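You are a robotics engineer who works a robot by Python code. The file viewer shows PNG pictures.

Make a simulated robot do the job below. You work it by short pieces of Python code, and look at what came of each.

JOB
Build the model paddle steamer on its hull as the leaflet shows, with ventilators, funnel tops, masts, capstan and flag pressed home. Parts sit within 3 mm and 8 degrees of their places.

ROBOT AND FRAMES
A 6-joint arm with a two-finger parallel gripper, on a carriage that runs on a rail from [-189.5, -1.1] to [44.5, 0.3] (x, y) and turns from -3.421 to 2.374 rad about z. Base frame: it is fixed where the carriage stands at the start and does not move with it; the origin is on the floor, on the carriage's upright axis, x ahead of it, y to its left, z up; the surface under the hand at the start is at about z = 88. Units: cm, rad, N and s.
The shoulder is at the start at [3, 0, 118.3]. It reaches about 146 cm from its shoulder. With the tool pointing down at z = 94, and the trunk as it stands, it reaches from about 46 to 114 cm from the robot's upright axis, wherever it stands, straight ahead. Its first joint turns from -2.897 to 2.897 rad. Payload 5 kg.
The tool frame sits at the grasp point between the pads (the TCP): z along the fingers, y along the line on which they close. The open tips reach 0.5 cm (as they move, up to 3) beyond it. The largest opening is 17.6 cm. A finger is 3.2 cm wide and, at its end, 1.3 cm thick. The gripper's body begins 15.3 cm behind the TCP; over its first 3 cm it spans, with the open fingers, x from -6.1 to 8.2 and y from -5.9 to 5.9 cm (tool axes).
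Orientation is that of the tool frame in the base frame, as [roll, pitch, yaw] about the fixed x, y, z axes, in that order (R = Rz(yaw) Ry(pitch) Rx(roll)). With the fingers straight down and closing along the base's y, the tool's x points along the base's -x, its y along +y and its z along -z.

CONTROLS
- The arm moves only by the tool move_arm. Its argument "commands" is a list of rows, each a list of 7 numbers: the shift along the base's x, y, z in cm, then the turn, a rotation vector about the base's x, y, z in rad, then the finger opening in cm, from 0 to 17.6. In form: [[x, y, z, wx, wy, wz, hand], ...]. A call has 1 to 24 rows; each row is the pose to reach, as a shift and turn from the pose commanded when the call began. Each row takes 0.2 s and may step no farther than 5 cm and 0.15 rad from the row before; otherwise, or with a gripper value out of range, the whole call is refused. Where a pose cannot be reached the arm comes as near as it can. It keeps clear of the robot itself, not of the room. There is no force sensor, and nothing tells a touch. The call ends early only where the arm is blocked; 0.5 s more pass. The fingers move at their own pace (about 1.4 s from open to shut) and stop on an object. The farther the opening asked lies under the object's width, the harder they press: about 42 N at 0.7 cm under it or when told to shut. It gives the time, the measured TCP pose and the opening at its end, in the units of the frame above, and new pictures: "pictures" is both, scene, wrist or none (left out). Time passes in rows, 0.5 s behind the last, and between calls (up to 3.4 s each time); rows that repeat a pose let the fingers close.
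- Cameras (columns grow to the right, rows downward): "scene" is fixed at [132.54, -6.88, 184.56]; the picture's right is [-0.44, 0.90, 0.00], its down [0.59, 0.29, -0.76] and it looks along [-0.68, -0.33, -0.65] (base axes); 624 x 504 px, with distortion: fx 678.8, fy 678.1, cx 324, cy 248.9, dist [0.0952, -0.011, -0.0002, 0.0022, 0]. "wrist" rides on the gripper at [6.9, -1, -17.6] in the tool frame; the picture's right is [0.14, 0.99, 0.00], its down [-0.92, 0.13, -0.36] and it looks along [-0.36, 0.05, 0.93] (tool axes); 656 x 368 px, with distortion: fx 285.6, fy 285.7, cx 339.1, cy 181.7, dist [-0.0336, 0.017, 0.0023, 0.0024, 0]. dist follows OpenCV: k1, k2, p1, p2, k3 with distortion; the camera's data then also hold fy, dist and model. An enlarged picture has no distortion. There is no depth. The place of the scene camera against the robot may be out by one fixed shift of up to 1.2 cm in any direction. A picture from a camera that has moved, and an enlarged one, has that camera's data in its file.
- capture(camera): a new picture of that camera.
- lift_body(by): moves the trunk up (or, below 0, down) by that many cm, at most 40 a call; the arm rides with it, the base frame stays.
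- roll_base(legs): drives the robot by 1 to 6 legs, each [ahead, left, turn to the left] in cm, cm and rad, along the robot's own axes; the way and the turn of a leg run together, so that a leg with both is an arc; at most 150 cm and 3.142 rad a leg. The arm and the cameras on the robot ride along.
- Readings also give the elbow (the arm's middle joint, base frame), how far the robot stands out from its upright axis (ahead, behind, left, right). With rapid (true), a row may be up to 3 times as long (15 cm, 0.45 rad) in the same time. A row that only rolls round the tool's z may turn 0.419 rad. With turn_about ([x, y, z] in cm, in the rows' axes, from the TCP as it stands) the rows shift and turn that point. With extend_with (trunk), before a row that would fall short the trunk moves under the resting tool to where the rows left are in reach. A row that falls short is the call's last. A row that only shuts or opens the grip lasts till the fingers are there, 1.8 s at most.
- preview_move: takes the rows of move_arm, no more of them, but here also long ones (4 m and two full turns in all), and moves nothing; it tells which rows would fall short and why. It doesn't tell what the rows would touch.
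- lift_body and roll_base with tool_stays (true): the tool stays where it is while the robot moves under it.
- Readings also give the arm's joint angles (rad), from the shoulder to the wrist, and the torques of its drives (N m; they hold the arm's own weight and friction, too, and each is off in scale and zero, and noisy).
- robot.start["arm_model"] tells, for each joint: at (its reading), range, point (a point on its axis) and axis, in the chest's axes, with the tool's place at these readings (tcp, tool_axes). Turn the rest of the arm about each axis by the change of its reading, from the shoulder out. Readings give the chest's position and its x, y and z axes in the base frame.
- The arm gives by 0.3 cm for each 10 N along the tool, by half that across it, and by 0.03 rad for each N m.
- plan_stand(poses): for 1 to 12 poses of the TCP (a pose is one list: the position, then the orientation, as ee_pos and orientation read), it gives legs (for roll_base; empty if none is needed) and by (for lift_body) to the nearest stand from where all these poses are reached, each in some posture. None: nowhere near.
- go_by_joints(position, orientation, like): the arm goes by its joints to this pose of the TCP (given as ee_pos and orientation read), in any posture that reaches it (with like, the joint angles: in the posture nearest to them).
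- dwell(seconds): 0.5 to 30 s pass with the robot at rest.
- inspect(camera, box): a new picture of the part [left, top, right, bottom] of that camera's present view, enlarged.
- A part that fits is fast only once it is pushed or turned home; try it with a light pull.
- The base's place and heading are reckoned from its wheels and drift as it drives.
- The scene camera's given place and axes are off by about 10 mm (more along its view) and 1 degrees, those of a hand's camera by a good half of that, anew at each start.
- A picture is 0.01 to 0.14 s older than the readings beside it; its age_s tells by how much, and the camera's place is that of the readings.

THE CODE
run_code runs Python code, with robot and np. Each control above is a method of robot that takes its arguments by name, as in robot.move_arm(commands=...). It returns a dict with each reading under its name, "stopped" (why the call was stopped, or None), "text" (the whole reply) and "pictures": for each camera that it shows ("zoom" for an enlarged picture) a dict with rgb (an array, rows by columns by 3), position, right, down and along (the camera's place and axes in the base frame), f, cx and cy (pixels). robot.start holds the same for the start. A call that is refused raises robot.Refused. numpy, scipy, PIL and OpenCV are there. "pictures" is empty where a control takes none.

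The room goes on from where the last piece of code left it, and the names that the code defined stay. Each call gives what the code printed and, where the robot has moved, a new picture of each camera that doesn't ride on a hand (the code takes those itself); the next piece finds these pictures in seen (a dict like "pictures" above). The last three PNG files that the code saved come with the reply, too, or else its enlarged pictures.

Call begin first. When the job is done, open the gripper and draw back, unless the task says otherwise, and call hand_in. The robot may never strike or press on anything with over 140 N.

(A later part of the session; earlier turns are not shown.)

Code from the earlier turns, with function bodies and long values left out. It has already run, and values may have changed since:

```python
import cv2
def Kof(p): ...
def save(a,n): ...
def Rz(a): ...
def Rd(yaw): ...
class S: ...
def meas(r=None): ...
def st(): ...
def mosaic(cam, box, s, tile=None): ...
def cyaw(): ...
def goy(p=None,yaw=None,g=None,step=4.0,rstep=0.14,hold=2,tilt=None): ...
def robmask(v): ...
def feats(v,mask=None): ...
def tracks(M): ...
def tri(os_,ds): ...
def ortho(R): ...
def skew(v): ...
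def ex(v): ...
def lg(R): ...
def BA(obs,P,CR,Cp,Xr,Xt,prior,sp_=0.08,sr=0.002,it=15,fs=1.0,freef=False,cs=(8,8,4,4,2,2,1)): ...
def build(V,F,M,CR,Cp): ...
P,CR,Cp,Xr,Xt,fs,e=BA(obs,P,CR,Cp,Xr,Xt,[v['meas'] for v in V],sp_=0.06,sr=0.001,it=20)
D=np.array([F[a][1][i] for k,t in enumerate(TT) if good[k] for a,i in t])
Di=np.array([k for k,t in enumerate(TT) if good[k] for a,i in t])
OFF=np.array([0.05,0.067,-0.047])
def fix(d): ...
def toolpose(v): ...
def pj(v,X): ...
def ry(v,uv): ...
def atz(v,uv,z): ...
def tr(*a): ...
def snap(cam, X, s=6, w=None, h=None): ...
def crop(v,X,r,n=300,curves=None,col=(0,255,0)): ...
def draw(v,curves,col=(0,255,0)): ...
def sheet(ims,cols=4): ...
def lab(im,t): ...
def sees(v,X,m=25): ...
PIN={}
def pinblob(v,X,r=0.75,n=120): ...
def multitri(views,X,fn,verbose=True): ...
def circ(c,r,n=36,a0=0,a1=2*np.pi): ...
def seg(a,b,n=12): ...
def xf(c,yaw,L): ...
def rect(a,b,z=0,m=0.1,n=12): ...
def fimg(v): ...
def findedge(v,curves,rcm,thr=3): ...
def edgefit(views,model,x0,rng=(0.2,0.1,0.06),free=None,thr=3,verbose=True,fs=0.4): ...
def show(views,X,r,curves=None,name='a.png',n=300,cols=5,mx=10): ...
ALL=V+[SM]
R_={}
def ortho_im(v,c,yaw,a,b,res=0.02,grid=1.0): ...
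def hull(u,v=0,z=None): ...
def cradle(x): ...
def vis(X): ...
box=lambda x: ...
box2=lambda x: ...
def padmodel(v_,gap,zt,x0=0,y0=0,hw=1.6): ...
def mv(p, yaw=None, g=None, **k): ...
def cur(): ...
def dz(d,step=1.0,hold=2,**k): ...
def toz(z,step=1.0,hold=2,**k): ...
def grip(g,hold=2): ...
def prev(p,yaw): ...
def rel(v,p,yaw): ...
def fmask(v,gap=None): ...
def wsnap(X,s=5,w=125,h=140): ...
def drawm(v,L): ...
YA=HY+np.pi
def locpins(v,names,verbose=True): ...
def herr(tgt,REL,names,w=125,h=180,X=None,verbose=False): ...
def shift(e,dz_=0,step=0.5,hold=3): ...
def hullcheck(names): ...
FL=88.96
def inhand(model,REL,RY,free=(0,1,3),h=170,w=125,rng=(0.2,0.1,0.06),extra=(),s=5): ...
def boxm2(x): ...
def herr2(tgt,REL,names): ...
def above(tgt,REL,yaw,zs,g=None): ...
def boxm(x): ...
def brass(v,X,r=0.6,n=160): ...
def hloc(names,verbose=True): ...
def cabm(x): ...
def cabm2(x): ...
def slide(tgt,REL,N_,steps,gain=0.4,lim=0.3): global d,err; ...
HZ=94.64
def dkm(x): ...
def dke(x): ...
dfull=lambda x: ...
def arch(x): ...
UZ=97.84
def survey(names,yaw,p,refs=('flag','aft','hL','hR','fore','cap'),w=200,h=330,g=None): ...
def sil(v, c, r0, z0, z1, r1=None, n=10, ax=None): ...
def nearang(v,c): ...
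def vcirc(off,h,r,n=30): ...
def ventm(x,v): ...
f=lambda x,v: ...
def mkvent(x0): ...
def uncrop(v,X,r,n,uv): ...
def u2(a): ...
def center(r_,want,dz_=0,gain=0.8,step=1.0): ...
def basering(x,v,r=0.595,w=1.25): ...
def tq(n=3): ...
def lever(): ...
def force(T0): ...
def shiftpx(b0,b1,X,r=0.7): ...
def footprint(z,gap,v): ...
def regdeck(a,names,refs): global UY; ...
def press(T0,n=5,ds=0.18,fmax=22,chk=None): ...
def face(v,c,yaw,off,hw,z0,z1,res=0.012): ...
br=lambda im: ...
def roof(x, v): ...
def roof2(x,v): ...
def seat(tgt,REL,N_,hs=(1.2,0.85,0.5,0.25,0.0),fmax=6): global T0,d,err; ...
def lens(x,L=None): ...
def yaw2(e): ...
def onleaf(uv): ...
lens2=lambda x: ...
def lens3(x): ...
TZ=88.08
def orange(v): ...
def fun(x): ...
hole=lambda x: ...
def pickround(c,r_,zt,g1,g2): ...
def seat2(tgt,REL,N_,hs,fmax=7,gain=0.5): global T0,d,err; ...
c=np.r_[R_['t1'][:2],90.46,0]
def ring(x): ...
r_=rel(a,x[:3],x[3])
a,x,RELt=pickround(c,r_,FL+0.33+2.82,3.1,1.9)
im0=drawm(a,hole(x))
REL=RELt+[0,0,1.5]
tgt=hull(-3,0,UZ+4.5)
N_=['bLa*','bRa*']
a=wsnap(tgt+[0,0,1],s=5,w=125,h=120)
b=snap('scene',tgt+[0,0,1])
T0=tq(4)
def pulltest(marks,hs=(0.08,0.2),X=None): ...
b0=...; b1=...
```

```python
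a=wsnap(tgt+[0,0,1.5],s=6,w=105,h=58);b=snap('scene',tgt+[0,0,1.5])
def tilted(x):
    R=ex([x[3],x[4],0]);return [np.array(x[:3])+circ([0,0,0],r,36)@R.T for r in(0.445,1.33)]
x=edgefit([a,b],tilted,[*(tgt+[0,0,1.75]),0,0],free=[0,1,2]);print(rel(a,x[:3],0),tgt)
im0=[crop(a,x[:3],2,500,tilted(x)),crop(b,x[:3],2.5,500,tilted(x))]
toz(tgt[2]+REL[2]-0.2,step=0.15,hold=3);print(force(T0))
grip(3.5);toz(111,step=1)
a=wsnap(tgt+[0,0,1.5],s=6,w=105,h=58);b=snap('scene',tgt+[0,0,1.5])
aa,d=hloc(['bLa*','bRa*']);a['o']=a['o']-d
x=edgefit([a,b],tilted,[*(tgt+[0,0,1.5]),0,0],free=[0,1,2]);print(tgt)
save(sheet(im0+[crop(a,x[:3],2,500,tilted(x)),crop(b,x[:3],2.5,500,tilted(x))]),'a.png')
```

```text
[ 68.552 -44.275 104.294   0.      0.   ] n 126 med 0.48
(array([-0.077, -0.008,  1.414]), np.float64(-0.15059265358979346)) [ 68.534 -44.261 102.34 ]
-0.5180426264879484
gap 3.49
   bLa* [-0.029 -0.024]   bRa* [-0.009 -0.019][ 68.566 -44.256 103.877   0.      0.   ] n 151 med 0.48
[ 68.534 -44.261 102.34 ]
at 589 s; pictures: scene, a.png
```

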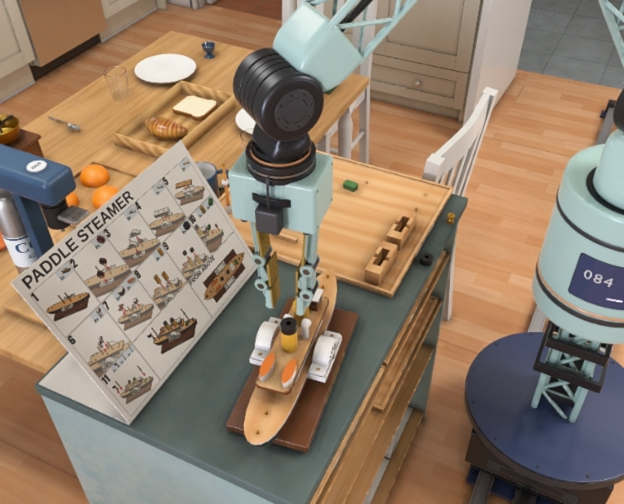

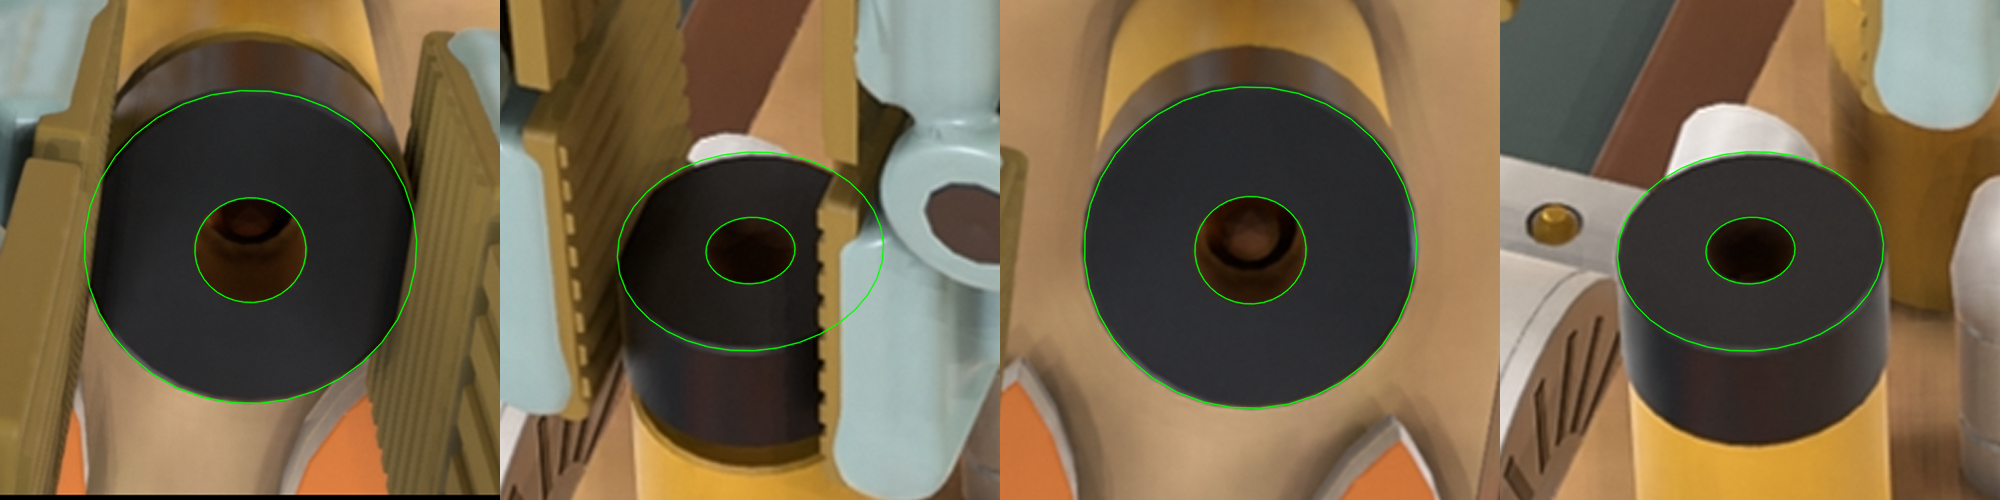

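```python
def tippress(top,yaw,fmax=33,ds=0.2,n=10,N_=None,tipz=2.62):
    global T0
    grip(0.0)
    mv([top[0],top[1],cur()[2]],yaw);toz(top[2]+tipz+0.6,step=1.5,hold=3)
    if N_:
        e,_=herr2(top,np.array([0,0,tipz]),N_);shift(e*0.7,-0.25)
    T0=tq(4);b0=snap('scene',top,s=6)
    for i in range(n):
        dz(-ds,hold=2);F_=force(T0)
        print('F %.1f'%F_,'cmd h %.2f'%(cur()[2]-tipz-top[2]),'meas h %.2f'%(meas()[0][2]-tipz-top[2]),meas()[0]-cur(),lg(meas()[1]@S.R.T),S.last['finger_gap'])
        if F_>fmax: break
    b1=snap('scene',top,s=6)
    toz(top[2]+tipz+0.5,step=0.4);toz(top[2]+tipz+3,step=1)
    return b0,b1
top=hull(-3,0,103.87)
b0,b1=tippress(top,YA,N_=['bLa*','bRa*'])
b2=snap('scene',top,s=6)
print(shiftpx(b0,b1,top-[-1.0,-0.5,1.3]),shiftpx(b0,b2,top-[-1.0,-0.5,1.3]))
save(sheet([b0['rgb'],b1['rgb'],b2['rgb']]),'a.png')
```

```text
gap 0.0
   bLa* [-0.051 -0.012]   bRa* [-0.016 -0.027] err [ 0.064 -0.022  0.615] dyaw 0.0020 z-cmd 0.030 gap 0.0 tq -68.38 [-17.14, 0.17, 0.51, 0.24]
F -0.9 cmd h 0.15 meas h 0.18 [0.01  0.026 0.03 ] [-0.001 -0.003  0.002] 0.0
F -0.9 cmd h -0.05 meas h 0.10 [-0.11  -0.084  0.15 ] [-0.001 -0.003  0.002] 0.0
F 3.7 cmd h -0.25 meas h 0.06 [-0.11  -0.084  0.31 ] [-0.001 -0.003  0.002] 0.0
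F 9.5 cmd h -0.45 meas h 0.06 [-0.11  -0.084  0.51 ] [-0.001 -0.003  0.002] 0.0
F 14.6 cmd h -0.65 meas h 0.06 [-0.11  -0.084  0.71 ] [-0.001 -0.003  0.002] 0.0
F 16.9 cmd h -0.85 meas h 0.06 [-0.11  -0.084  0.91 ] [-0.001 -0.003  0.002] 0.0
F 23.8 cmd h -1.05 meas h 0.05 [-0.11  -0.074  1.1  ] [-0.001 -0.003  0.002] 0.0
F 28.7 cmd h -1.25 meas h 0.05 [-0.11  -0.074  1.3  ] [-0.001 -0.003  0.002] 0.0
F 29.9 cmd h -1.45 meas h 0.05 [-0.1   -0.074  1.5  ] [-0.003 -0.005  0.004] 0.0
F 38.4 cmd h -1.65 meas h 0.05 [-0.08  -0.064  1.7  ] [-0.003 -0.005  0.004] 0.0
(array([ 0.026, -0.045], dtype=float32), 0.67) (array([-0.001,  0.012], dtype=float32), 1.0)
at 614 s; pictures: scene, a.png
```

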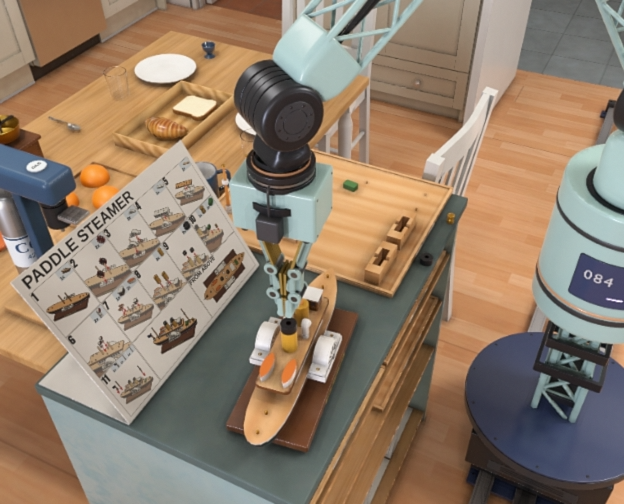

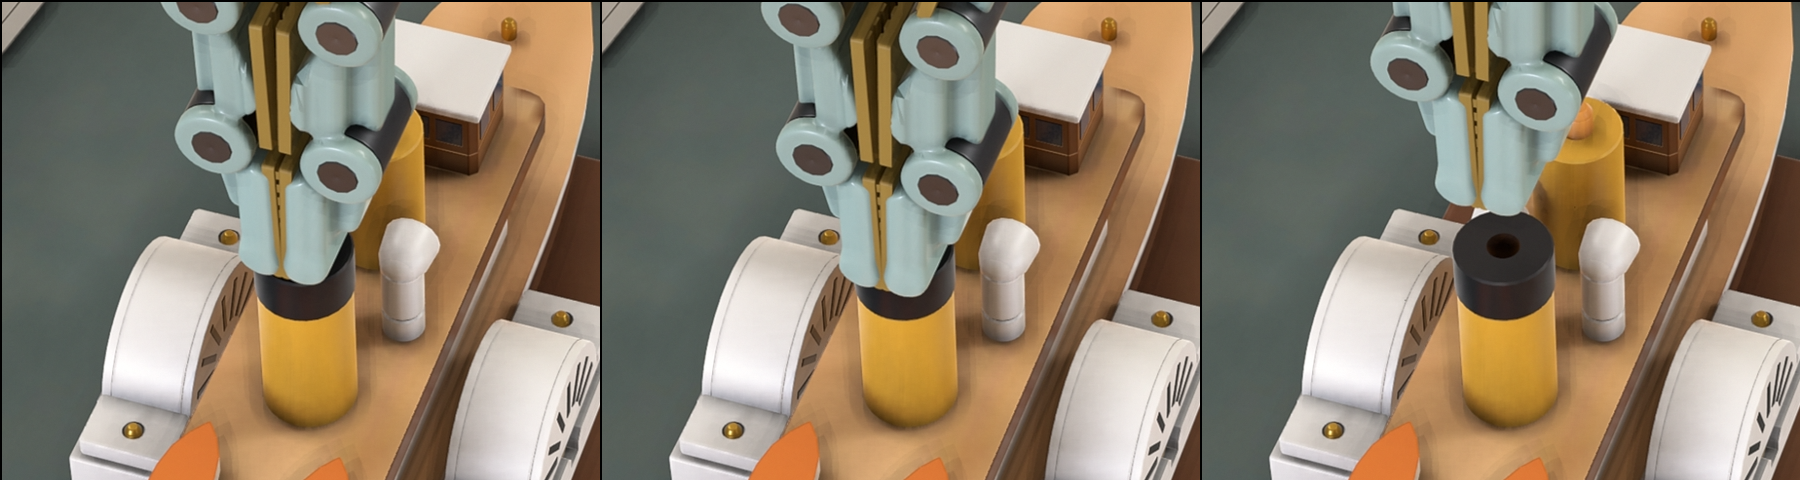

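```python
def regrip_pull(top,zt,yaw,gopen,g1,g2,marks,N_,hs=(0.1,0.2)):
    grip(gopen)
    mv([top[0],top[1],cur()[2]],yaw);toz(zt+1.8,step=1,hold=2)
    e,_=herr2(top,np.array([0,0,zt-top[2]]),N_);shift(e*0.6,-1.8,step=0.6)
    e,_=herr2(top,np.array([0,0,zt-top[2]]),N_)
    grip(g1);grip(g2,hold=3);T0=tq(4)
    marks=dict(marks);marks['finger']=cur()+S.R@np.array([-1.5,2.5,-1.6]) if abs(yaw-YA)<0.5 else cur()+[2,0,1.6]
    b0=snap('scene',top,s=6)
    for h in hs:
        toz(zt+h,step=0.1,hold=3);F_=force(T0);b1=snap('scene',top,s=6)
        print('pull',h,'F %.1f'%F_,'meas %.2f'%(meas()[0][2]-zt),{k:shiftpx(b0,b1,m_)[0] for k,m_ in marks.items()})
    toz(zt-0.03,step=0.1,hold=2);grip(gopen);toz(zt+3,step=1)
    return b0,b1
b0,b1=regrip_pull(top,top[2]+1.65,YA,3.5,3.0,2.3,{'top':top,'funnelbase':hull(-4.3,0,UZ),'hull':PIN['bRa']},['bLa*','bRa*'],hs=(0.12,0.24))
save(sheet([b0['rgb'],b1['rgb']]),'a.png')
```

```text
gap 3.46
   bLa* [-0.031 -0.021]   bRa* [-0.044 -0.029] err [0.036 0.012 1.82 ] dyaw 0.0040 z-cmd 0.040 gap 3.46 tq -69.53 [-16.5, 0.21, 0.59, 0.18]
   bLa* [-0.114  0.054]   bRa* [-0.106  0.015] err [ 0.053 -0.011 -0.035] dyaw 0.0040 z-cmd -0.070 gap 3.46 tq -69.81 [-17.04, 0.02, 0.43, 0.5]
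gap 3.02
gap 2.52
pull 0.12 F -2.3 meas -0.06 {'top': array([ 0.002, -0.002], dtype=float32), 'funnelbase': array([ 0., -0.], dtype=float32), 'hull': array([-0.306,  0.306], dtype=float32), 'finger': array([ 0.005, -0.004], dtype=float32)}
pull 0.24 F -4.2 meas -0.06 {'top': array([-0.001,  0.002], dtype=float32), 'funnelbase': array([ 0.001, -0.   ], dtype=float32), 'hull': array([-0.306,  0.306], dtype=float32), 'finger': array([-0.   ,  0.001], dtype=float32)}
gap 3.5
at 630 s; pictures: scene, a.png
```

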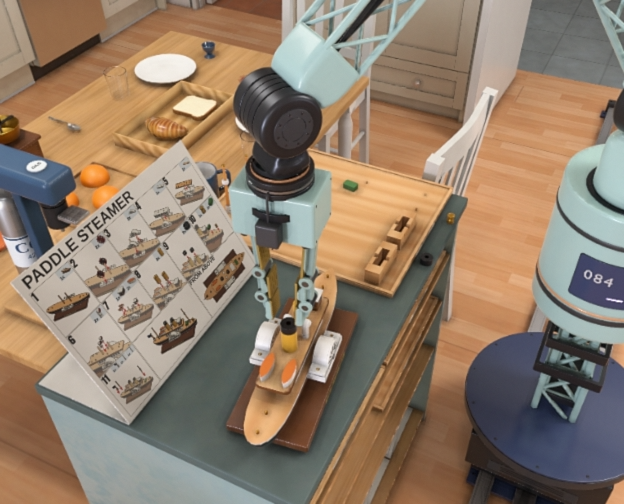

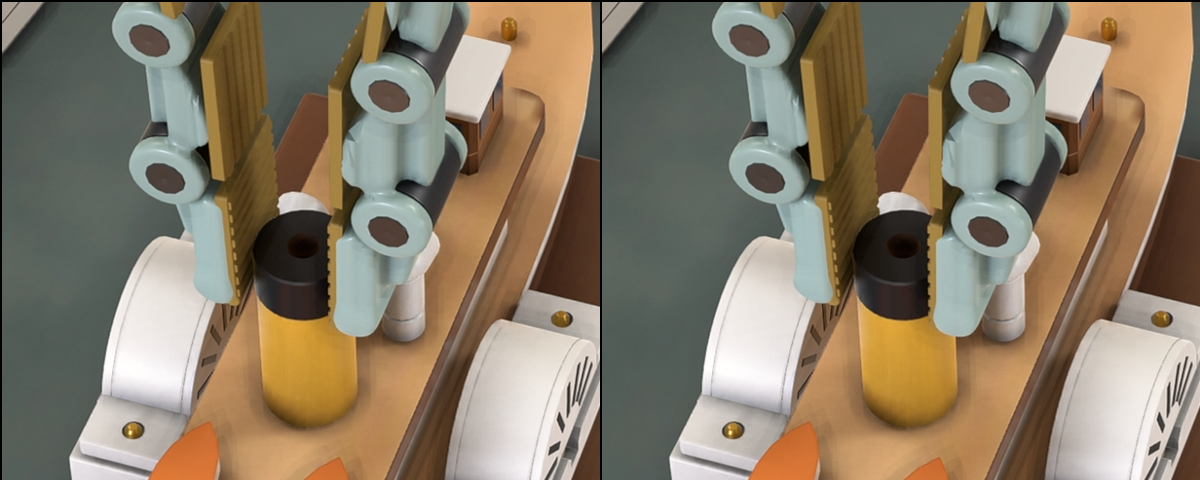

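```python
st()
toz(114,step=2.5)
mv([42,-52,114],YA)
hullcheck(['flag','aft','hR'])
print(S.last['text'])
ori=[3.1416,0,-3.1416]
print(robot.plan_stand(poses=[[28.8,-33.9,91.2,*ori],[14.0,-33.7,91.2,*ori],[14.0,-33.7,112,*ori],[62.6,-45.1,105,*ori],[48,-47.3,98,*ori]])['text'])
show(ALL,R_['caps']-[0,0,0.9],2.5,None,'a.png',mx=10);
```

```text
cmd [ 68.463 -44.336 108.567] yaw 0.149 err [ 0.127 -0.024 -0.047] rot [-0.001 -0.002  0.003] gap 3.5 tq [-5.23, -68.52, 2.42, -18.01, 0.29, 0.63, 0.07] q [0.595, 0.602, 0.0, 1.682, 0.002, 0.853, -0.749] chest [-0.02, -0.06, 118.16]
flag [ 0.012 -0.007  0.   ]
aft [-0.002 -0.02   0.   ]
hR nan
t: 633.6
ee_pos: [42.11, -51.97, 114.11]
orientation: [3.141, 0.007, -2.99]
finger_gap: 3.5
joint angles: [0.93, 0.375, 0.0, 1.969, 0.009, 0.794, -1.087]
joint torques: [-5.45, -52.24, 2.45, -16.94, 0.34, 0.39, 0.19]
elbow: [19.83, -22.25, 177.28]
joints allow a turn about the tool's z of: [4.014, -1.92]
trunk travel left (down, up): [-15.0, 20.0]
robot x, y, heading: [0.05, -0.15, 0.001]
stands out: [67.6, 212.6, 33.5, 59.2]
chest position: [-0.03, -0.05, 118.16]
chest axes: [[1.0, 0.0001, 0.0], [-0.0001, 1.0, -0.0001], [0.0, 0.0001, 1.0]]
legs: [[-15.0, -0.09, 0.0]]
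by: -10.0
at 634 s; pictures: scene, a.png
```

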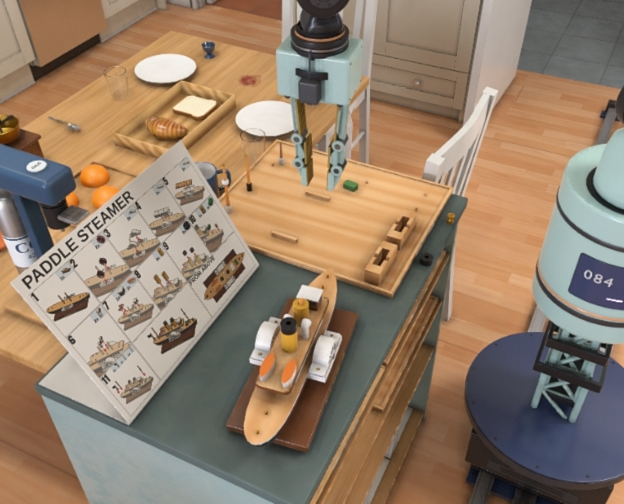

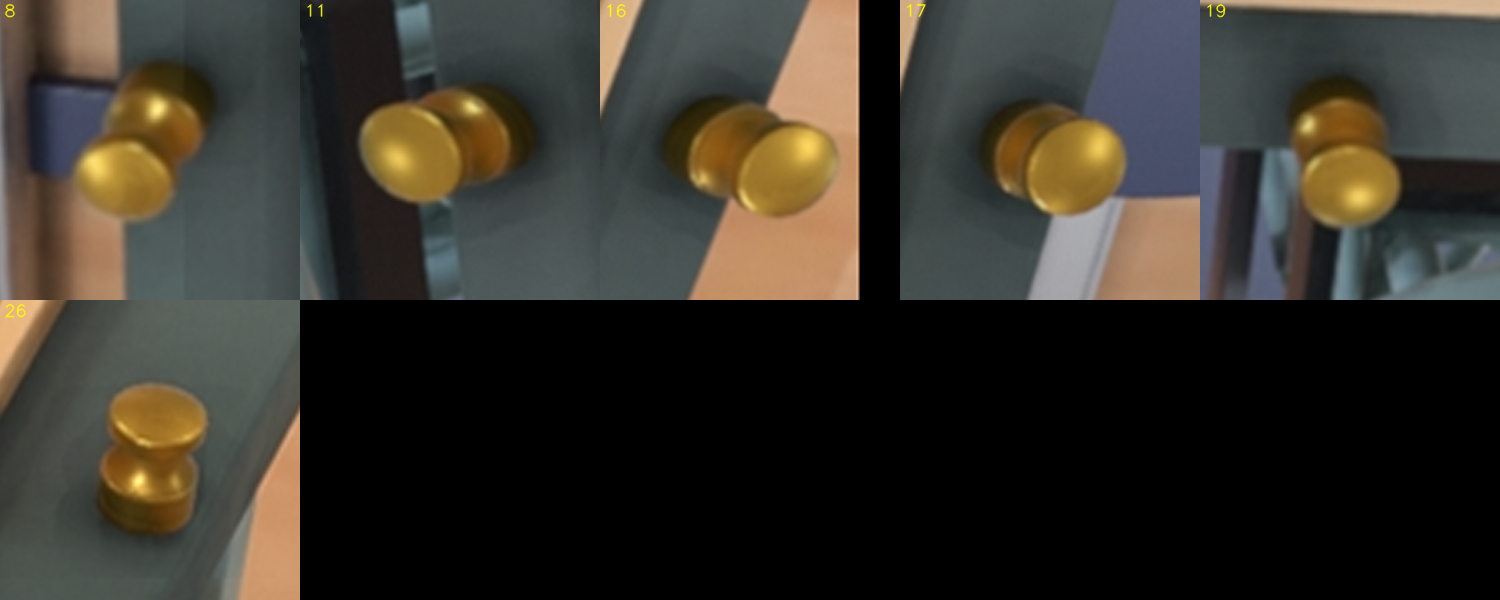

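```python
def roll(dx):
    b0=np.array(S.last['robot x, y, heading']);p0=meas()[0]
    r=robot.roll_base(legs=[[float(dx),float(dx*0.006),0.0]]);S.last=r
    b1=np.array(r['robot x, y, heading']);print(r['text'])
    dR=Rz(b1[2]-b0[2]);S.p=np.r_[b1[:2],0]+dR@(S.p-np.r_[b0[:2],0]);S.R=dR@S.R
    print('base',b1-b0,'tool',meas()[0]-p0)
roll(-21)
r=robot.dwell(seconds=1.0);S.last=r;st()
```

```text
t: 635.4
ee_pos: [21.5, -52.0, 114.11]
orientation: [-3.14, 0.003, -2.987]
finger_gap: 3.5
joint angles: [0.929, 0.377, 0.0, 1.967, 0.003, 0.796, -1.084]
joint torques: [-4.76, -53.46, 2.29, -15.35, 0.0, 0.42, 0.22]
elbow: [-0.85, -22.47, 177.33]
trunk travel left (down, up): [-15.0, 20.0]
robot x, y, heading: [-20.38, 0.43, 0.001]
stands out: [88.2, 191.9, 33.4, 59.2]
chest position: [-20.69, -0.05, 118.32]
chest axes: [[1.0, 0.0016, 0.0], [-0.0016, 1.0, 0.0], [0.0, 0.0, 1.0]]
base [-20.43   0.58   0.  ] tool [-20.61  -0.03   0.  ]
cmd [ 21.52  -51.487 114.047] yaw 0.149 err [-0.15  -0.433  0.073] rot [ 0.001 -0.003  0.006] gap 3.5 tq [-3.95, -52.6, 1.99, -16.55, 0.18, 0.5, 0.42] q [0.929, 0.377, 0.0, 1.967, 0.003, 0.796, -1.082] chest [-20.7, -0.02, 118.25]
at 636 s; pictures: scene
```

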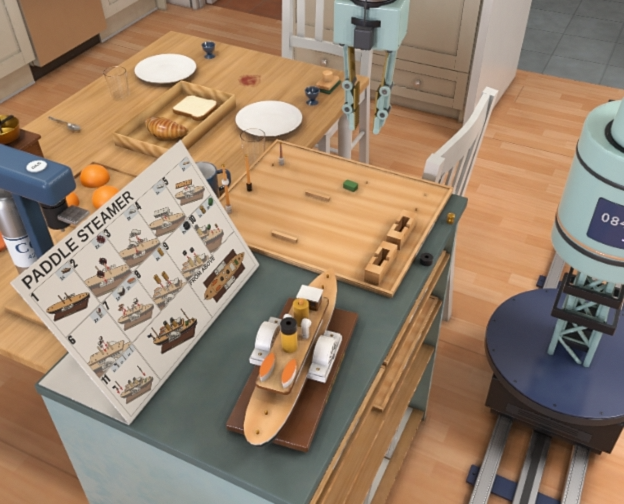

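```python
PM=P.copy()
def pnp(v):
    f=feats(v,v['mask']);sim=f[1]@D.T;j=sim.argmax(1);ok=sim.max(1)>0.93
    X3=PM[Di[j[ok]]];u2_=f[0][ok]
    k=np.linalg.norm(pj(v,X3)-u2_,axis=1)<45;X3,u2_=X3[k],u2_[k]
    _,rv,tv,inl=cv2.solvePnPRansac(X3,u2_,Kof(v),None,reprojectionError=1.0,iterationsCount=1500);inl=inl.ravel()
    rv,tv=cv2.solvePnPRefineLM(X3[inl],u2_[inl],Kof(v),None,rv,tv)
    R=ex(rv.ravel()).T;o=-R@tv.ravel();tR=R@Xr.T
    return o-tR@Xt,tR,len(inl)
def register(poses):
    out=[]
    for p_,y_ in poses:
        goy(p_,y_,g=14,hold=3)
        v=mosaic('wrist',[100,0,560,320],3);v['mask']=robmask(v);mp,mR=v['meas'];v['R']=mR@Xr;v['o']=mp+mR@Xt
        tp,tR,n=pnp(v);out.append((tp,tR,mp,mR,S.p.copy(),S.R.copy()))
        print(n,'true-meas',tp-mp,lg(tR@mR.T)*1000,'true-cmd',tp-S.p,lg(tR@S.R.T)*1000)
    return out
RG=register([([40,-52,114],0),([48,-53,114],-0.8),([58,-50,115],-1.57),([66,-49,115],-0.8),([60,-48,115],0),([50,-52,114],0.3)])
```

```text
206 true-meas [ 0.075  0.018 -0.088] [-1.606  1.497 -2.47 ] true-cmd [-0.085 -0.342  0.082] [ 2.004 -4.49   4.136]
905 true-meas [ 0.038  0.027 -0.046] [-1.034  1.695  0.204] true-cmd [-0.142 -0.443  0.014] [-5.703  0.758  5.611]
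926 true-meas [-0.027  0.084 -0.136] [-0.636  1.379  0.428] true-cmd [-0.167 -0.456  0.074] [-5.651  6.957  4.823]
745 true-meas [-0.059 -0.018 -0.012] [-0.499 -0.899 -0.467] true-cmd [-0.119 -0.428  0.068] [-5.81  -6.912  5.942]
662 true-meas [-0.018 -0.016 -0.002] [ 1.835  0.418 -1.302] true-cmd [-0.168 -0.476  0.108] [-2.753 -1.597  4.285]
490 true-meas [ 0.09   0.144 -0.071] [-1.496  1.575 -0.388] true-cmd [-0.07  -0.446 -0.001] [-2.542 -7.128  4.198]
at 648 s; pictures: scene, 1479_zoom.png, 1480_zoom.png, 1481_zoom.png
```

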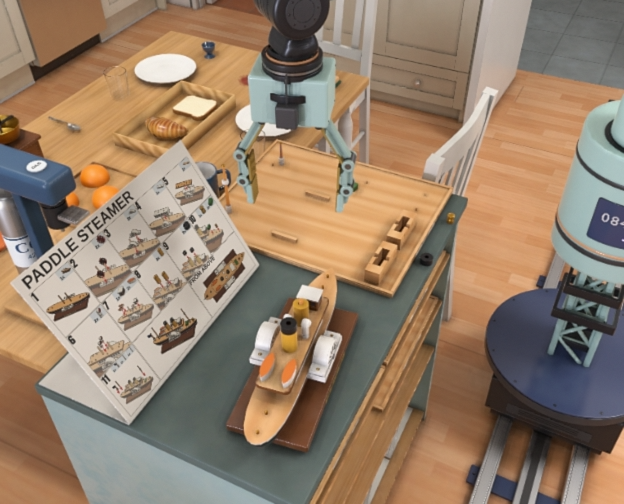

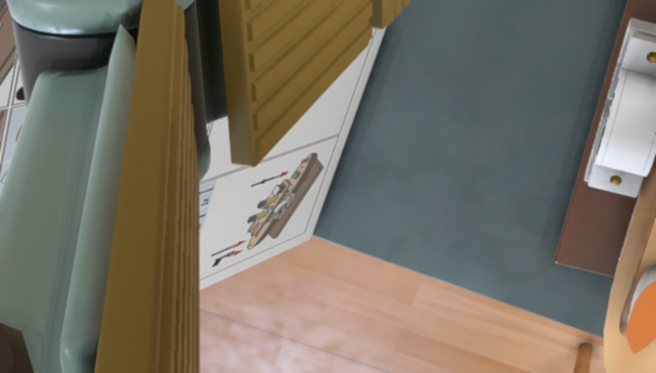

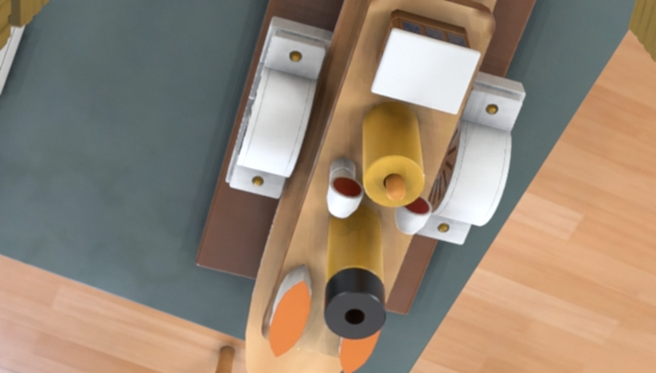

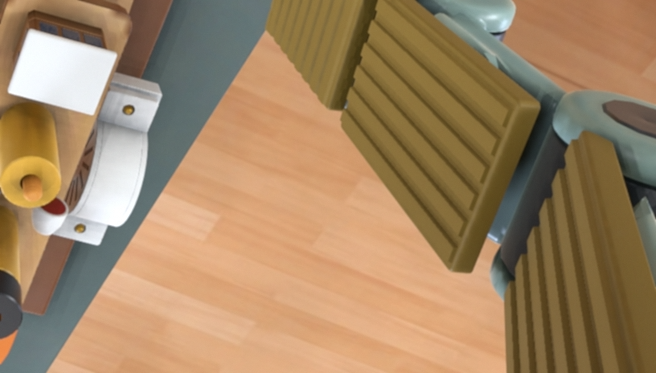

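```python
def applyreg(RG):
    dp=np.mean([r[0]-r[4] for r in RG],0);E_=np.mean([lg(r[5].T@r[1]) for r in RG],0);print(dp,E_)
    S.p=S.p+dp-OFF;S.R=S.R@ex(E_)
applyreg(RG)
c=np.r_[R_['t2'][:2],TZ+1.5,0]
mv([34,-42,112],-np.pi/2,g=3.6,hold=3);st()
mv([c[0],c[1],106]);toz(96,step=2.5,hold=3);st()
a=wsnap(c[:3],s=5,w=200,h=160)
x=edgefit([a],ring,[*c[:3],0,0.445,1.34],free=[0,1,4,5],rng=(0.25,0.12,0.06));r_=rel(a,x[:3],x[3]);print(r_)
b=snap('scene',c[:3]+[0,0,3],s=5)
save(drawm(a,ring(x)+footprint(TZ+0.7,3.6,a)),'a.png');save(b['rgb'],'b.png')
```

```text
[-0.125 -0.432  0.057] [ 0.003 -0.005 -0.005]
cmd [ 33.95  -42.067 112.047] yaw -1.571 err [0.06  0.097 0.083] rot [ 0.002 -0.002 -0.002] gap 3.59 tq [-4.69, -55.13, 3.04, -17.21, 0.29, 0.62, 0.38] q [0.684, 0.419, 0.0, 1.95, 0.005, 0.773, 0.885] chest [-20.69, -0.03, 118.25]
cmd [ 28.734 -34.009  96.047] yaw -1.571 err [ 0.016 -0.031 -0.007] rot [0.004 0.    0.   ] gap 3.59 tq [-6.72, -55.84, 0.05, -8.49, -0.04, 0.51, 0.42] q [0.634, 0.536, 0.0, 2.25, 0.01, 0.358, 0.929] chest [-20.7, -0.02, 118.25]
[ 28.815 -33.916  89.58    0.      0.447   1.34 ] n 60 med 0.22
(array([0.05 , 0.051, 6.44 ]), np.float64(1.5705926535897934))
at 654 s; pictures: scene, a.png, b.png
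```

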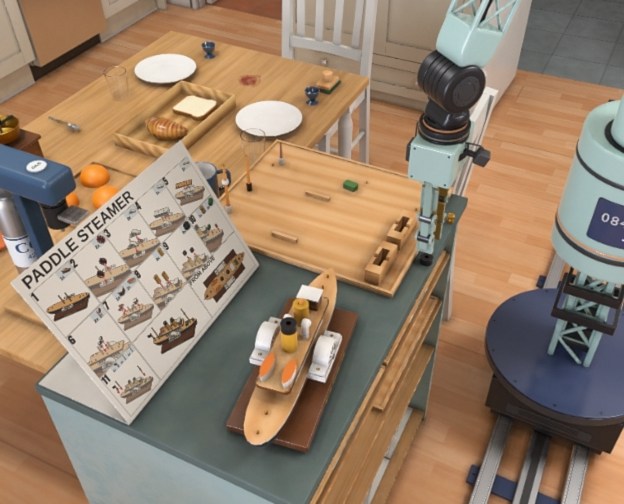

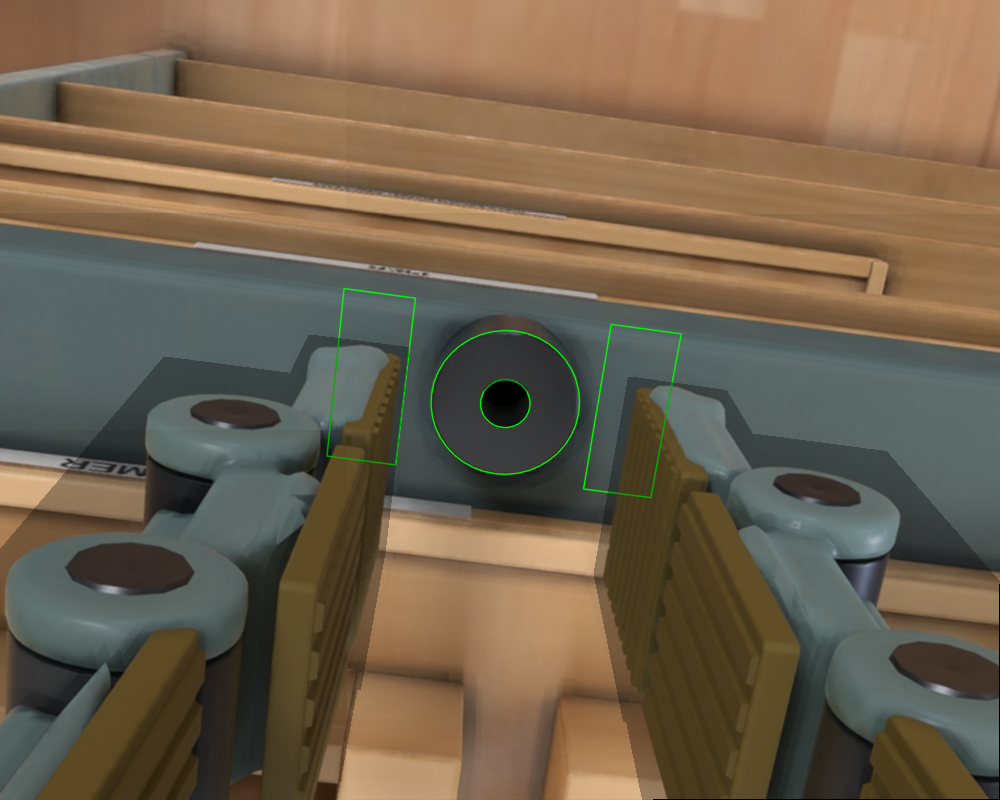

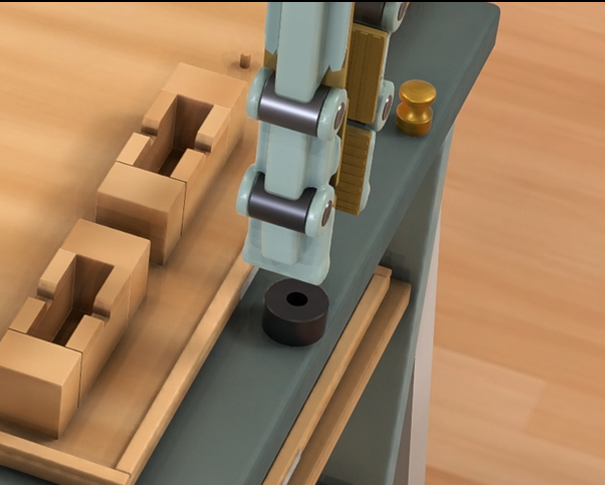

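```python
a,x,RELt=pickround(c,r_,TZ+0.35+2.82,3.1,2.1)
im0=drawm(a,hole(x))
REL=RELt+[0,0,1.5]
tgt=hull(3,0,UZ+4.52)
above(tgt,REL,YA,3.0)
N_=['bLf*','bRf*']
err,d=herr2(tgt,REL,N_)
ok=seat2(tgt,REL,N_,(1.1,0.7,0.35,0.0))
a=wsnap(tgt+[0,0,1],s=5,w=125,h=120);b=snap('scene',tgt+[0,0,1])
save(sheet([im0,a['rgb'],crop(b,tgt+[0,0,1],3,600)]),'a.png')
```

```text
gap 3.07
gap 2.7
[ 28.863 -33.969  89.58    0.      0.445] n 30 med 0.06
[-0.055 -0.007  1.705]
[ 28.876 -34.006 113.295  -1.571   0.451] n 40 med 0.1
inhand (array([-0.05 , -0.005,  1.705]), np.float64(0.0)) gap 2.7
   bLf* [-0.011  0.011]   bRf* [-0.001  0.018] err [ 0.08  -0.     3.008] dyaw -0.0010 z-cmd 0.015 gap 2.7 tq -78.84 [-18.66, 0.27, 0.36, 0.42]
   bLf* [-0.027 -0.054]   bRf* [-0.012 -0.06 ] err [0.082 0.015 1.137] dyaw -0.0010 z-cmd 0.075 gap 2.7 tq -80.05 [-20.4, 0.16, 0.57, 0.34]
h 1.1 F -0.7
   bLf* [-0.081  0.079]   bRf* [-0.07   0.081] err [ 0.002 -0.025  0.712] dyaw -0.0010 z-cmd 0.025 gap 2.7 tq -79.74 [-19.16, 0.11, 0.61, 0.36]
h 0.7 F -0.5
   bLf* [-0.094 -0.046]   bRf* [-0.085 -0.035] err [-0.004 -0.019  0.392] dyaw -0.0010 z-cmd 0.085 gap 2.7 tq -79.45 [-19.9, 0.23, 0.51, 0.36]
h 0.35 F -1.1
   bLf* [-0.038 -0.023]   bRf* [-0.024 -0.019] err [-0.007  0.012 -0.008] dyaw -0.0010 z-cmd -0.015 gap 2.7 tq -80.62 [-18.47, 0.26, 0.63, 0.34]
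h 0.0 F -0.4
at 677 s; pictures: scene, a.png
```

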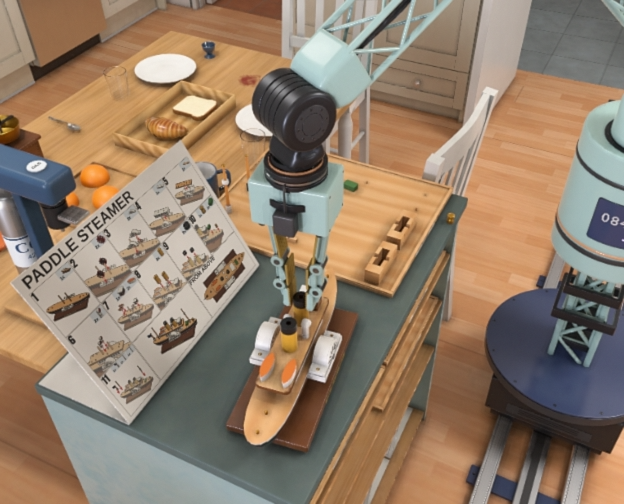

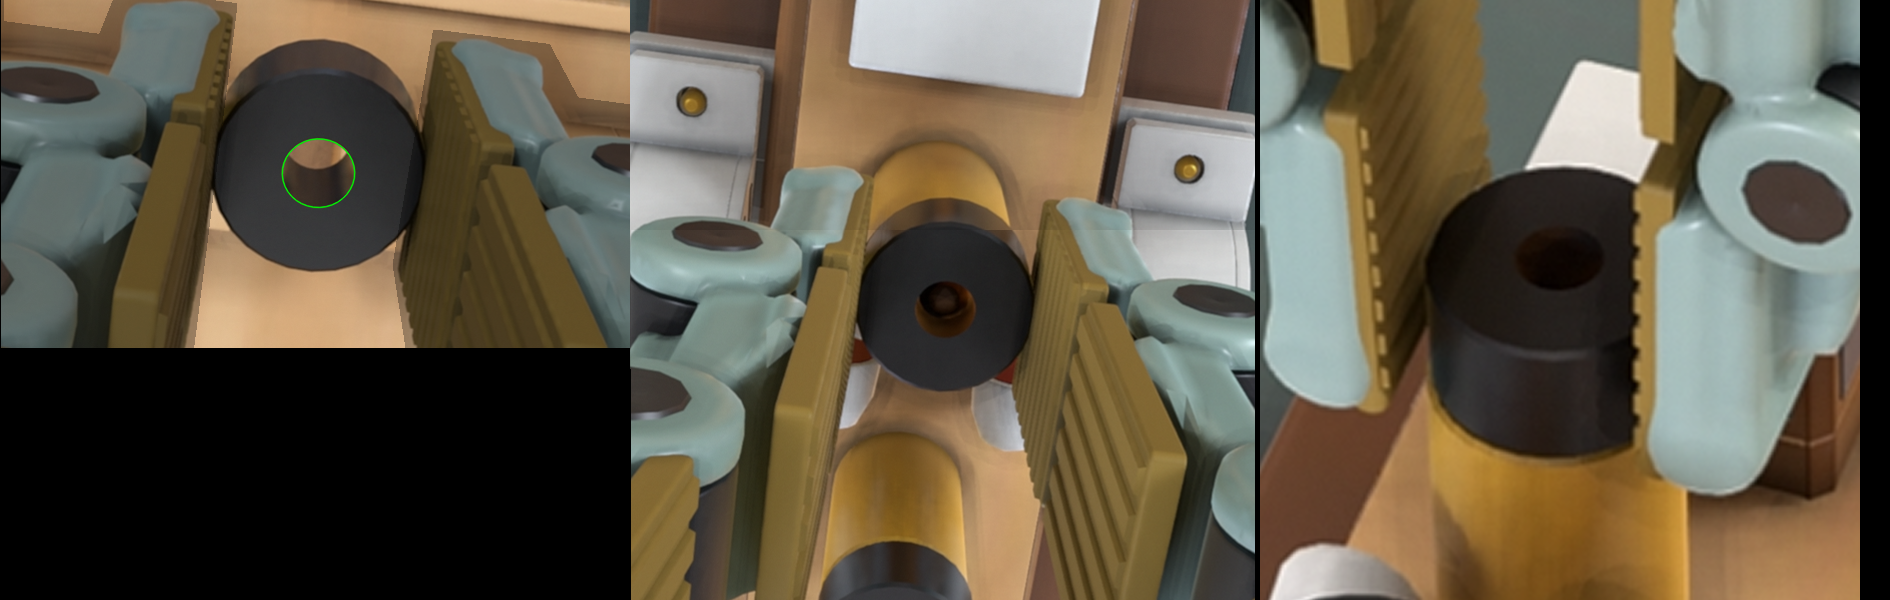

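```python
dz(-0.05);grip(3.5);toz(108.5,step=1)
top=hull(3,0,103.87)
b0,b1=tippress(top,YA,N_=['bLf*','bRf*'],n=10,fmax=34)
b2,b3=regrip_pull(top,top[2]+1.65,YA,3.5,3.0,2.3,{'top':top,'funnel':hull(3,-1.3,101.5),'hull':PIN['bRf']},['bLf*','bRf*'],hs=(0.12,0.24))
save(sheet([b1['rgb'],b2['rgb'],b3['rgb']]),'a.png')
```

```text
gap 3.48
gap 0.01
   bLf* [-0.038 -0.   ]   bRf* [-0.023  0.014] err [0.054 0.059 0.685] dyaw -0.0010 z-cmd 0.170 gap 0.01 tq -79.05 [-19.5, 0.12, 0.37, 0.25]
F 0.1 cmd h 0.15 meas h 0.04 [ 0.038 -0.01  -0.11 ] [ 0.003  0.    -0.001] 0.01
F -0.5 cmd h -0.05 meas h -0.10 [-0.072 -0.03  -0.05 ] [ 0.002  0.002 -0.001] 0.01
F 4.6 cmd h -0.25 meas h -0.14 [-0.032 -0.03   0.11 ] [ 0.003  0.    -0.001] 0.01
F 6.5 cmd h -0.45 meas h -0.14 [-0.042 -0.03   0.31 ] [ 0.003  0.    -0.001] 0.01
F 11.1 cmd h -0.65 meas h -0.14 [-0.052 -0.04   0.51 ] [ 0.003  0.    -0.001] 0.01
F 17.6 cmd h -0.85 meas h -0.14 [-0.052 -0.04   0.71 ] [ 0.001  0.    -0.001] 0.01
F 19.4 cmd h -1.05 meas h -0.14 [-0.062 -0.04   0.91 ] [ 0.001 -0.002 -0.001] 0.01
F 26.2 cmd h -1.25 meas h -0.14 [-0.062 -0.04   1.11 ] [ 0.001 -0.002 -0.001] 0.01
F 30.2 cmd h -1.45 meas h -0.15 [-0.062 -0.03   1.3  ] [ 0.001 -0.002 -0.001] 0.01
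F 34.1 cmd h -1.65 meas h -0.15 [-0.052 -0.04   1.5  ] [ 0.003 -0.002 -0.001] 0.01
gap 3.47
   bLf* [-0.045  0.01 ]   bRf* [-0.029  0.012] err [0.068 0.012 1.83 ] dyaw -0.0010 z-cmd 0.060 gap 3.47 tq -78.33 [-19.54, 0.11, 0.36, 0.39]
   bLf* [-0.038  0.031]   bRf* [-0.022  0.019] err [-0.036 -0.045 -0.025] dyaw -0.0010 z-cmd -0.050 gap 3.47 tq -79.2 [-17.65, 0.4, 0.62, 0.38]
gap 2.97
gap 2.67
pull 0.12 F -2.3 meas -0.05 {'top': array([-0.003,  0.   ], dtype=float32), 'funnel': array([-0.002,  0.001], dtype=float32), 'hull': array([-0., -0.], dtype=float32), 'finger': array([-0.009, -0.003], dtype=float32)}
pull 0.24 F -6.6 meas -0.05 {'top': array([-0., -0.], dtype=float32), 'funnel': array([-0.002, -0.   ], dtype=float32), 'hull': array([-0.,  0.], dtype=float32), 'finger': array([-0.006, -0.003], dtype=float32)}
gap 3.49
at 721 s; pictures: scene, a.png
```

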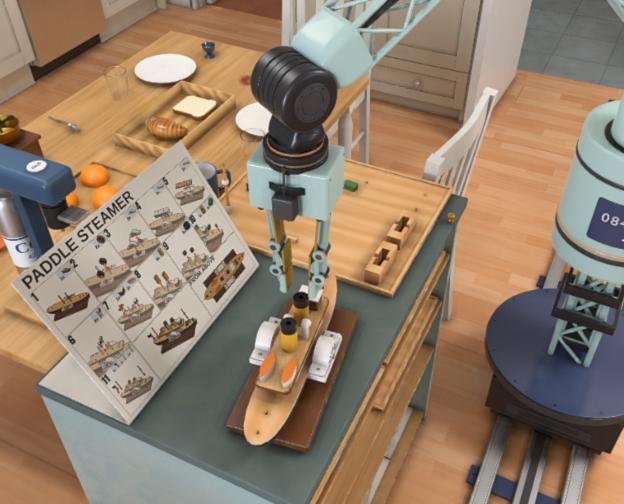

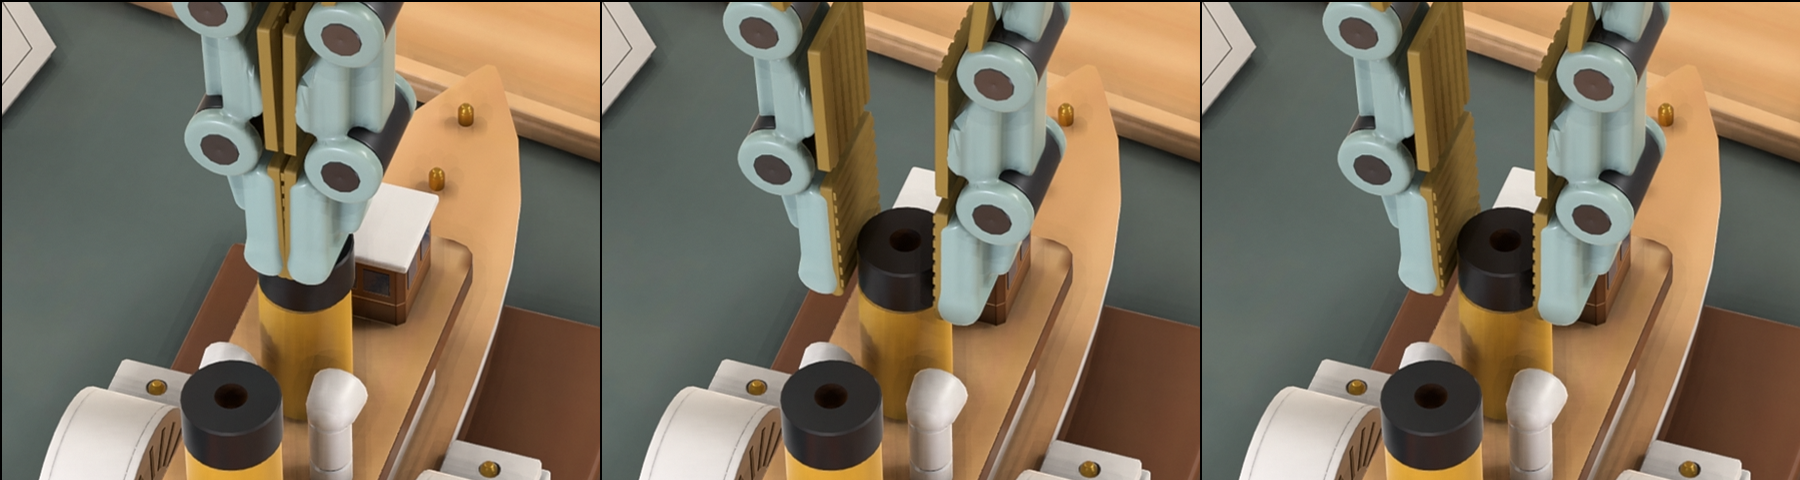

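```python
toz(113,step=2.5)
c=R_['hatch'][:4].copy();c[2]=90.255
def hat(x): return xf(x[:3],x[3],rect(1.003,1.6,m=0.3))
def hat2(x): return xf(x[:3],x[3],[seg([s*1.003,-1.25,0],[s*1.003,1.25,0],20) for s in(1,-1)])
gp=c[:3]+Rd(c[3])@np.array([0.4,0,0])
mv([gp[0],gp[1],113],c[3],g=4.1);toz(96,step=2.5,hold=3);st()
a=wsnap(c[:3],s=6,w=105,h=58);x=edgefit([a],hat,c,free=[0,1,3],rng=(0.15,0.08,0.05));r_=rel(a,x[:3],x[3]);print(r_)
im0=drawm(a,hat(x))
center(r_[0],(-0.4,-0.005),FL+0.33+2.82-cur()[2])
a=wsnap(c[:3],s=6,w=105,h=58);x=edgefit([a],hat,c,free=[0,1,3],rng=(0.15,0.08,0.05));print(rel(a,x[:3],x[3]))
grip(3.6);grip(2.7,hold=3)
a=wsnap(c[:3],s=6,w=105,h=58);x=edgefit([a],hat2,x,free=[0,1,3],rng=(0.1,0.05));RELt,RY=rel(a,x[:3],x[3]);print(RELt,RY);RELt[1]=-0.005
toz(95,step=0.7);toz(111,step=2.5)
a,x,RELt,RY=inhand(hat2,RELt,RY,free=(0,3),w=105,h=58,s=6,rng=(0.1,0.05))
b=snap('scene',x[:3])
save(sheet([im0,drawm(a,hat(x)),crop(b,x[:3],3,500,hat(x))]),'a.png')
```

```text
cmd [ 13.041 -58.216  96.047] yaw -0.149 err [ 0.239  0.056 -0.007] rot [0.002 0.002 0.003] gap 4.06 tq [-5.98, -60.72, 1.88, -11.28, -0.09, 0.38, 0.3] q [1.082, 0.604, 0.0, 2.066, -0.003, 0.473, -0.93] chest [-20.8, -0.08, 118.31]
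[ 13.516 -58.183  90.255  -0.149] n 51 med 0.36
(array([-0.343,  0.011,  5.764]), np.float64(-0.003714806120878933))
[ 13.476 -58.284  90.255  -0.148] n 51 med 0.24
(array([-0.406, -0.044,  1.884]), np.float64(-0.0024471593283470483))
gap 3.61
gap 3.19
[ 13.482 -58.285  90.255  -0.148] n 43 med 0.18
[-0.413 -0.044  1.884] -0.0021685358923879683
[ 13.455 -58.191 109.11   -0.148] n 42 med 0.07
inhand (array([-0.415, -0.005,  1.884]), np.float64(-0.002728016615630491)) gap 3.19
at 735 s; pictures: scene, a.png
```

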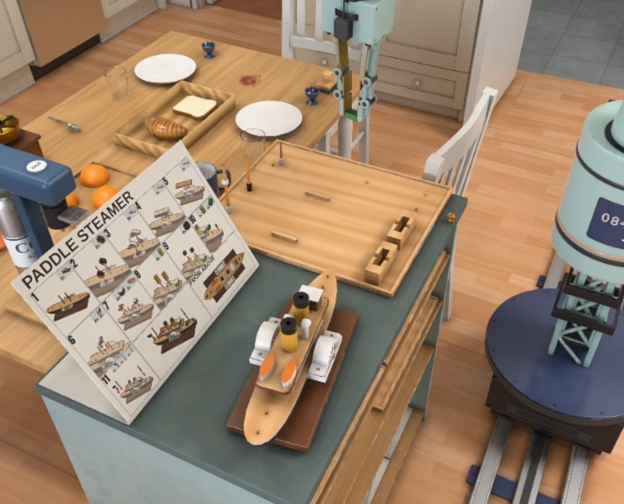

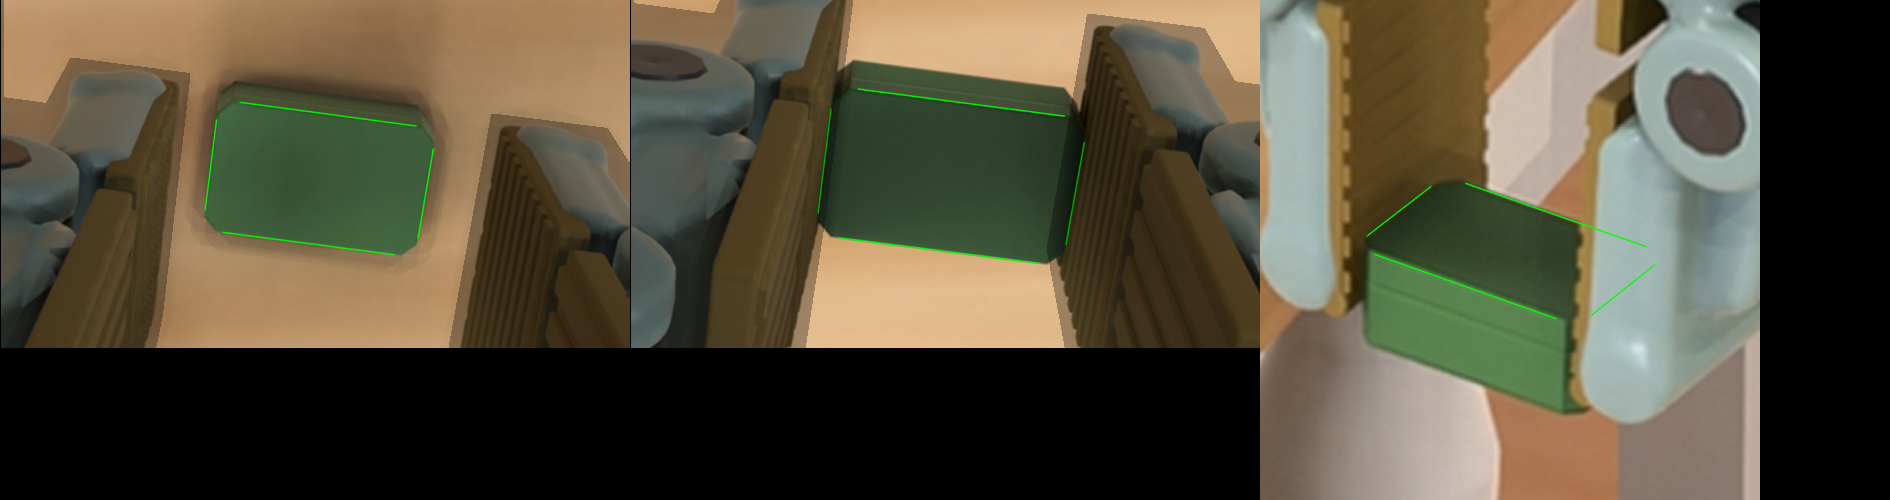

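```python
REL=RELt+[0,0,90.255-FL]
tgt=hull(11.705,0,HZ)
above(tgt,REL,YA-RY,8.0)
N_=['fore','cap']
err,d=herr2(tgt,REL,N_+['hL','hR'])
ok=seat2(tgt,REL,N_,(3.5,1.2,0.85,0.5,0.25,0.0))
a,x,_,_=inhand(hat2,RELt,RY,free=(0,3),w=105,h=110,s=6,rng=(0.1,0.05));b=snap('scene',tgt+[0,0,1])
save(sheet([drawm(a,hat(x)),crop(b,tgt+[0,0,1],4,660)]),'a.png')
```

```text
fore [-0.055 -0.043]   cap [-0.049 -0.033]   hL [-0.068 -0.015]   hR [-0.045 -0.057] err [0.1   0.039 8.   ] dyaw -0.0017 z-cmd 0.001 gap 3.19 tq -72.97 [-18.54, 0.04, 0.67, 0.05]
   fore [ 0.049 -0.046]   cap [ 0.04  -0.015] err [-0.074  0.002  3.51 ] dyaw -0.0017 z-cmd 0.021 gap 3.19 tq -76.38 [-17.15, 0.05, 0.61, 0.25]
h 3.5 F -1.9
   fore [-0.   -0.08]   cap [ 0.005 -0.064] err [0.052 0.004 1.265] dyaw -0.0017 z-cmd 0.131 gap 3.19 tq -75.93 [-16.95, 0.33, 0.6, 0.29]
h 1.2 F -1.7
   fore [ 0.085 -0.019]   cap [0.091 0.002] err [-0.042 -0.036  0.81 ] dyaw -0.0017 z-cmd -0.079 gap 3.19 tq -75.9 [-17.04, 0.14, 0.54, 0.48]
h 0.85 F -2.2
   fore [-0.025 -0.038]   cap [-0.023 -0.015] err [0.029 0.021 0.519] dyaw -0.0027 z-cmd 0.041 gap 3.19 tq -75.18 [-16.36, -0.12, 0.2, 0.21]
h 0.5 F -0.6
   fore [ 0.024 -0.086]   cap [ 0.018 -0.062] err [0.012 0.019 0.315] dyaw -0.0027 z-cmd 0.131 gap 3.19 tq -75.97 [-15.28, 0.35, 0.43, 0.42]
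h 0.25 F -2.3
   fore [-0.042 -0.019]   cap [-0.045  0.002] err [0.014 0.019 0.03 ] dyaw -0.0027 z-cmd 0.061 gap 3.19 tq -76.55 [-17.29, 0.3, 0.51, 0.28]
h 0.0 F -3.0
[ 53.971 -46.432  95.965   0.146] n 42 med 0.28
inhand (array([-0.422, -0.006,  1.884]), np.float64(-0.002414609874290541)) gap 3.19
at 755 s; pictures: scene, a.png
```

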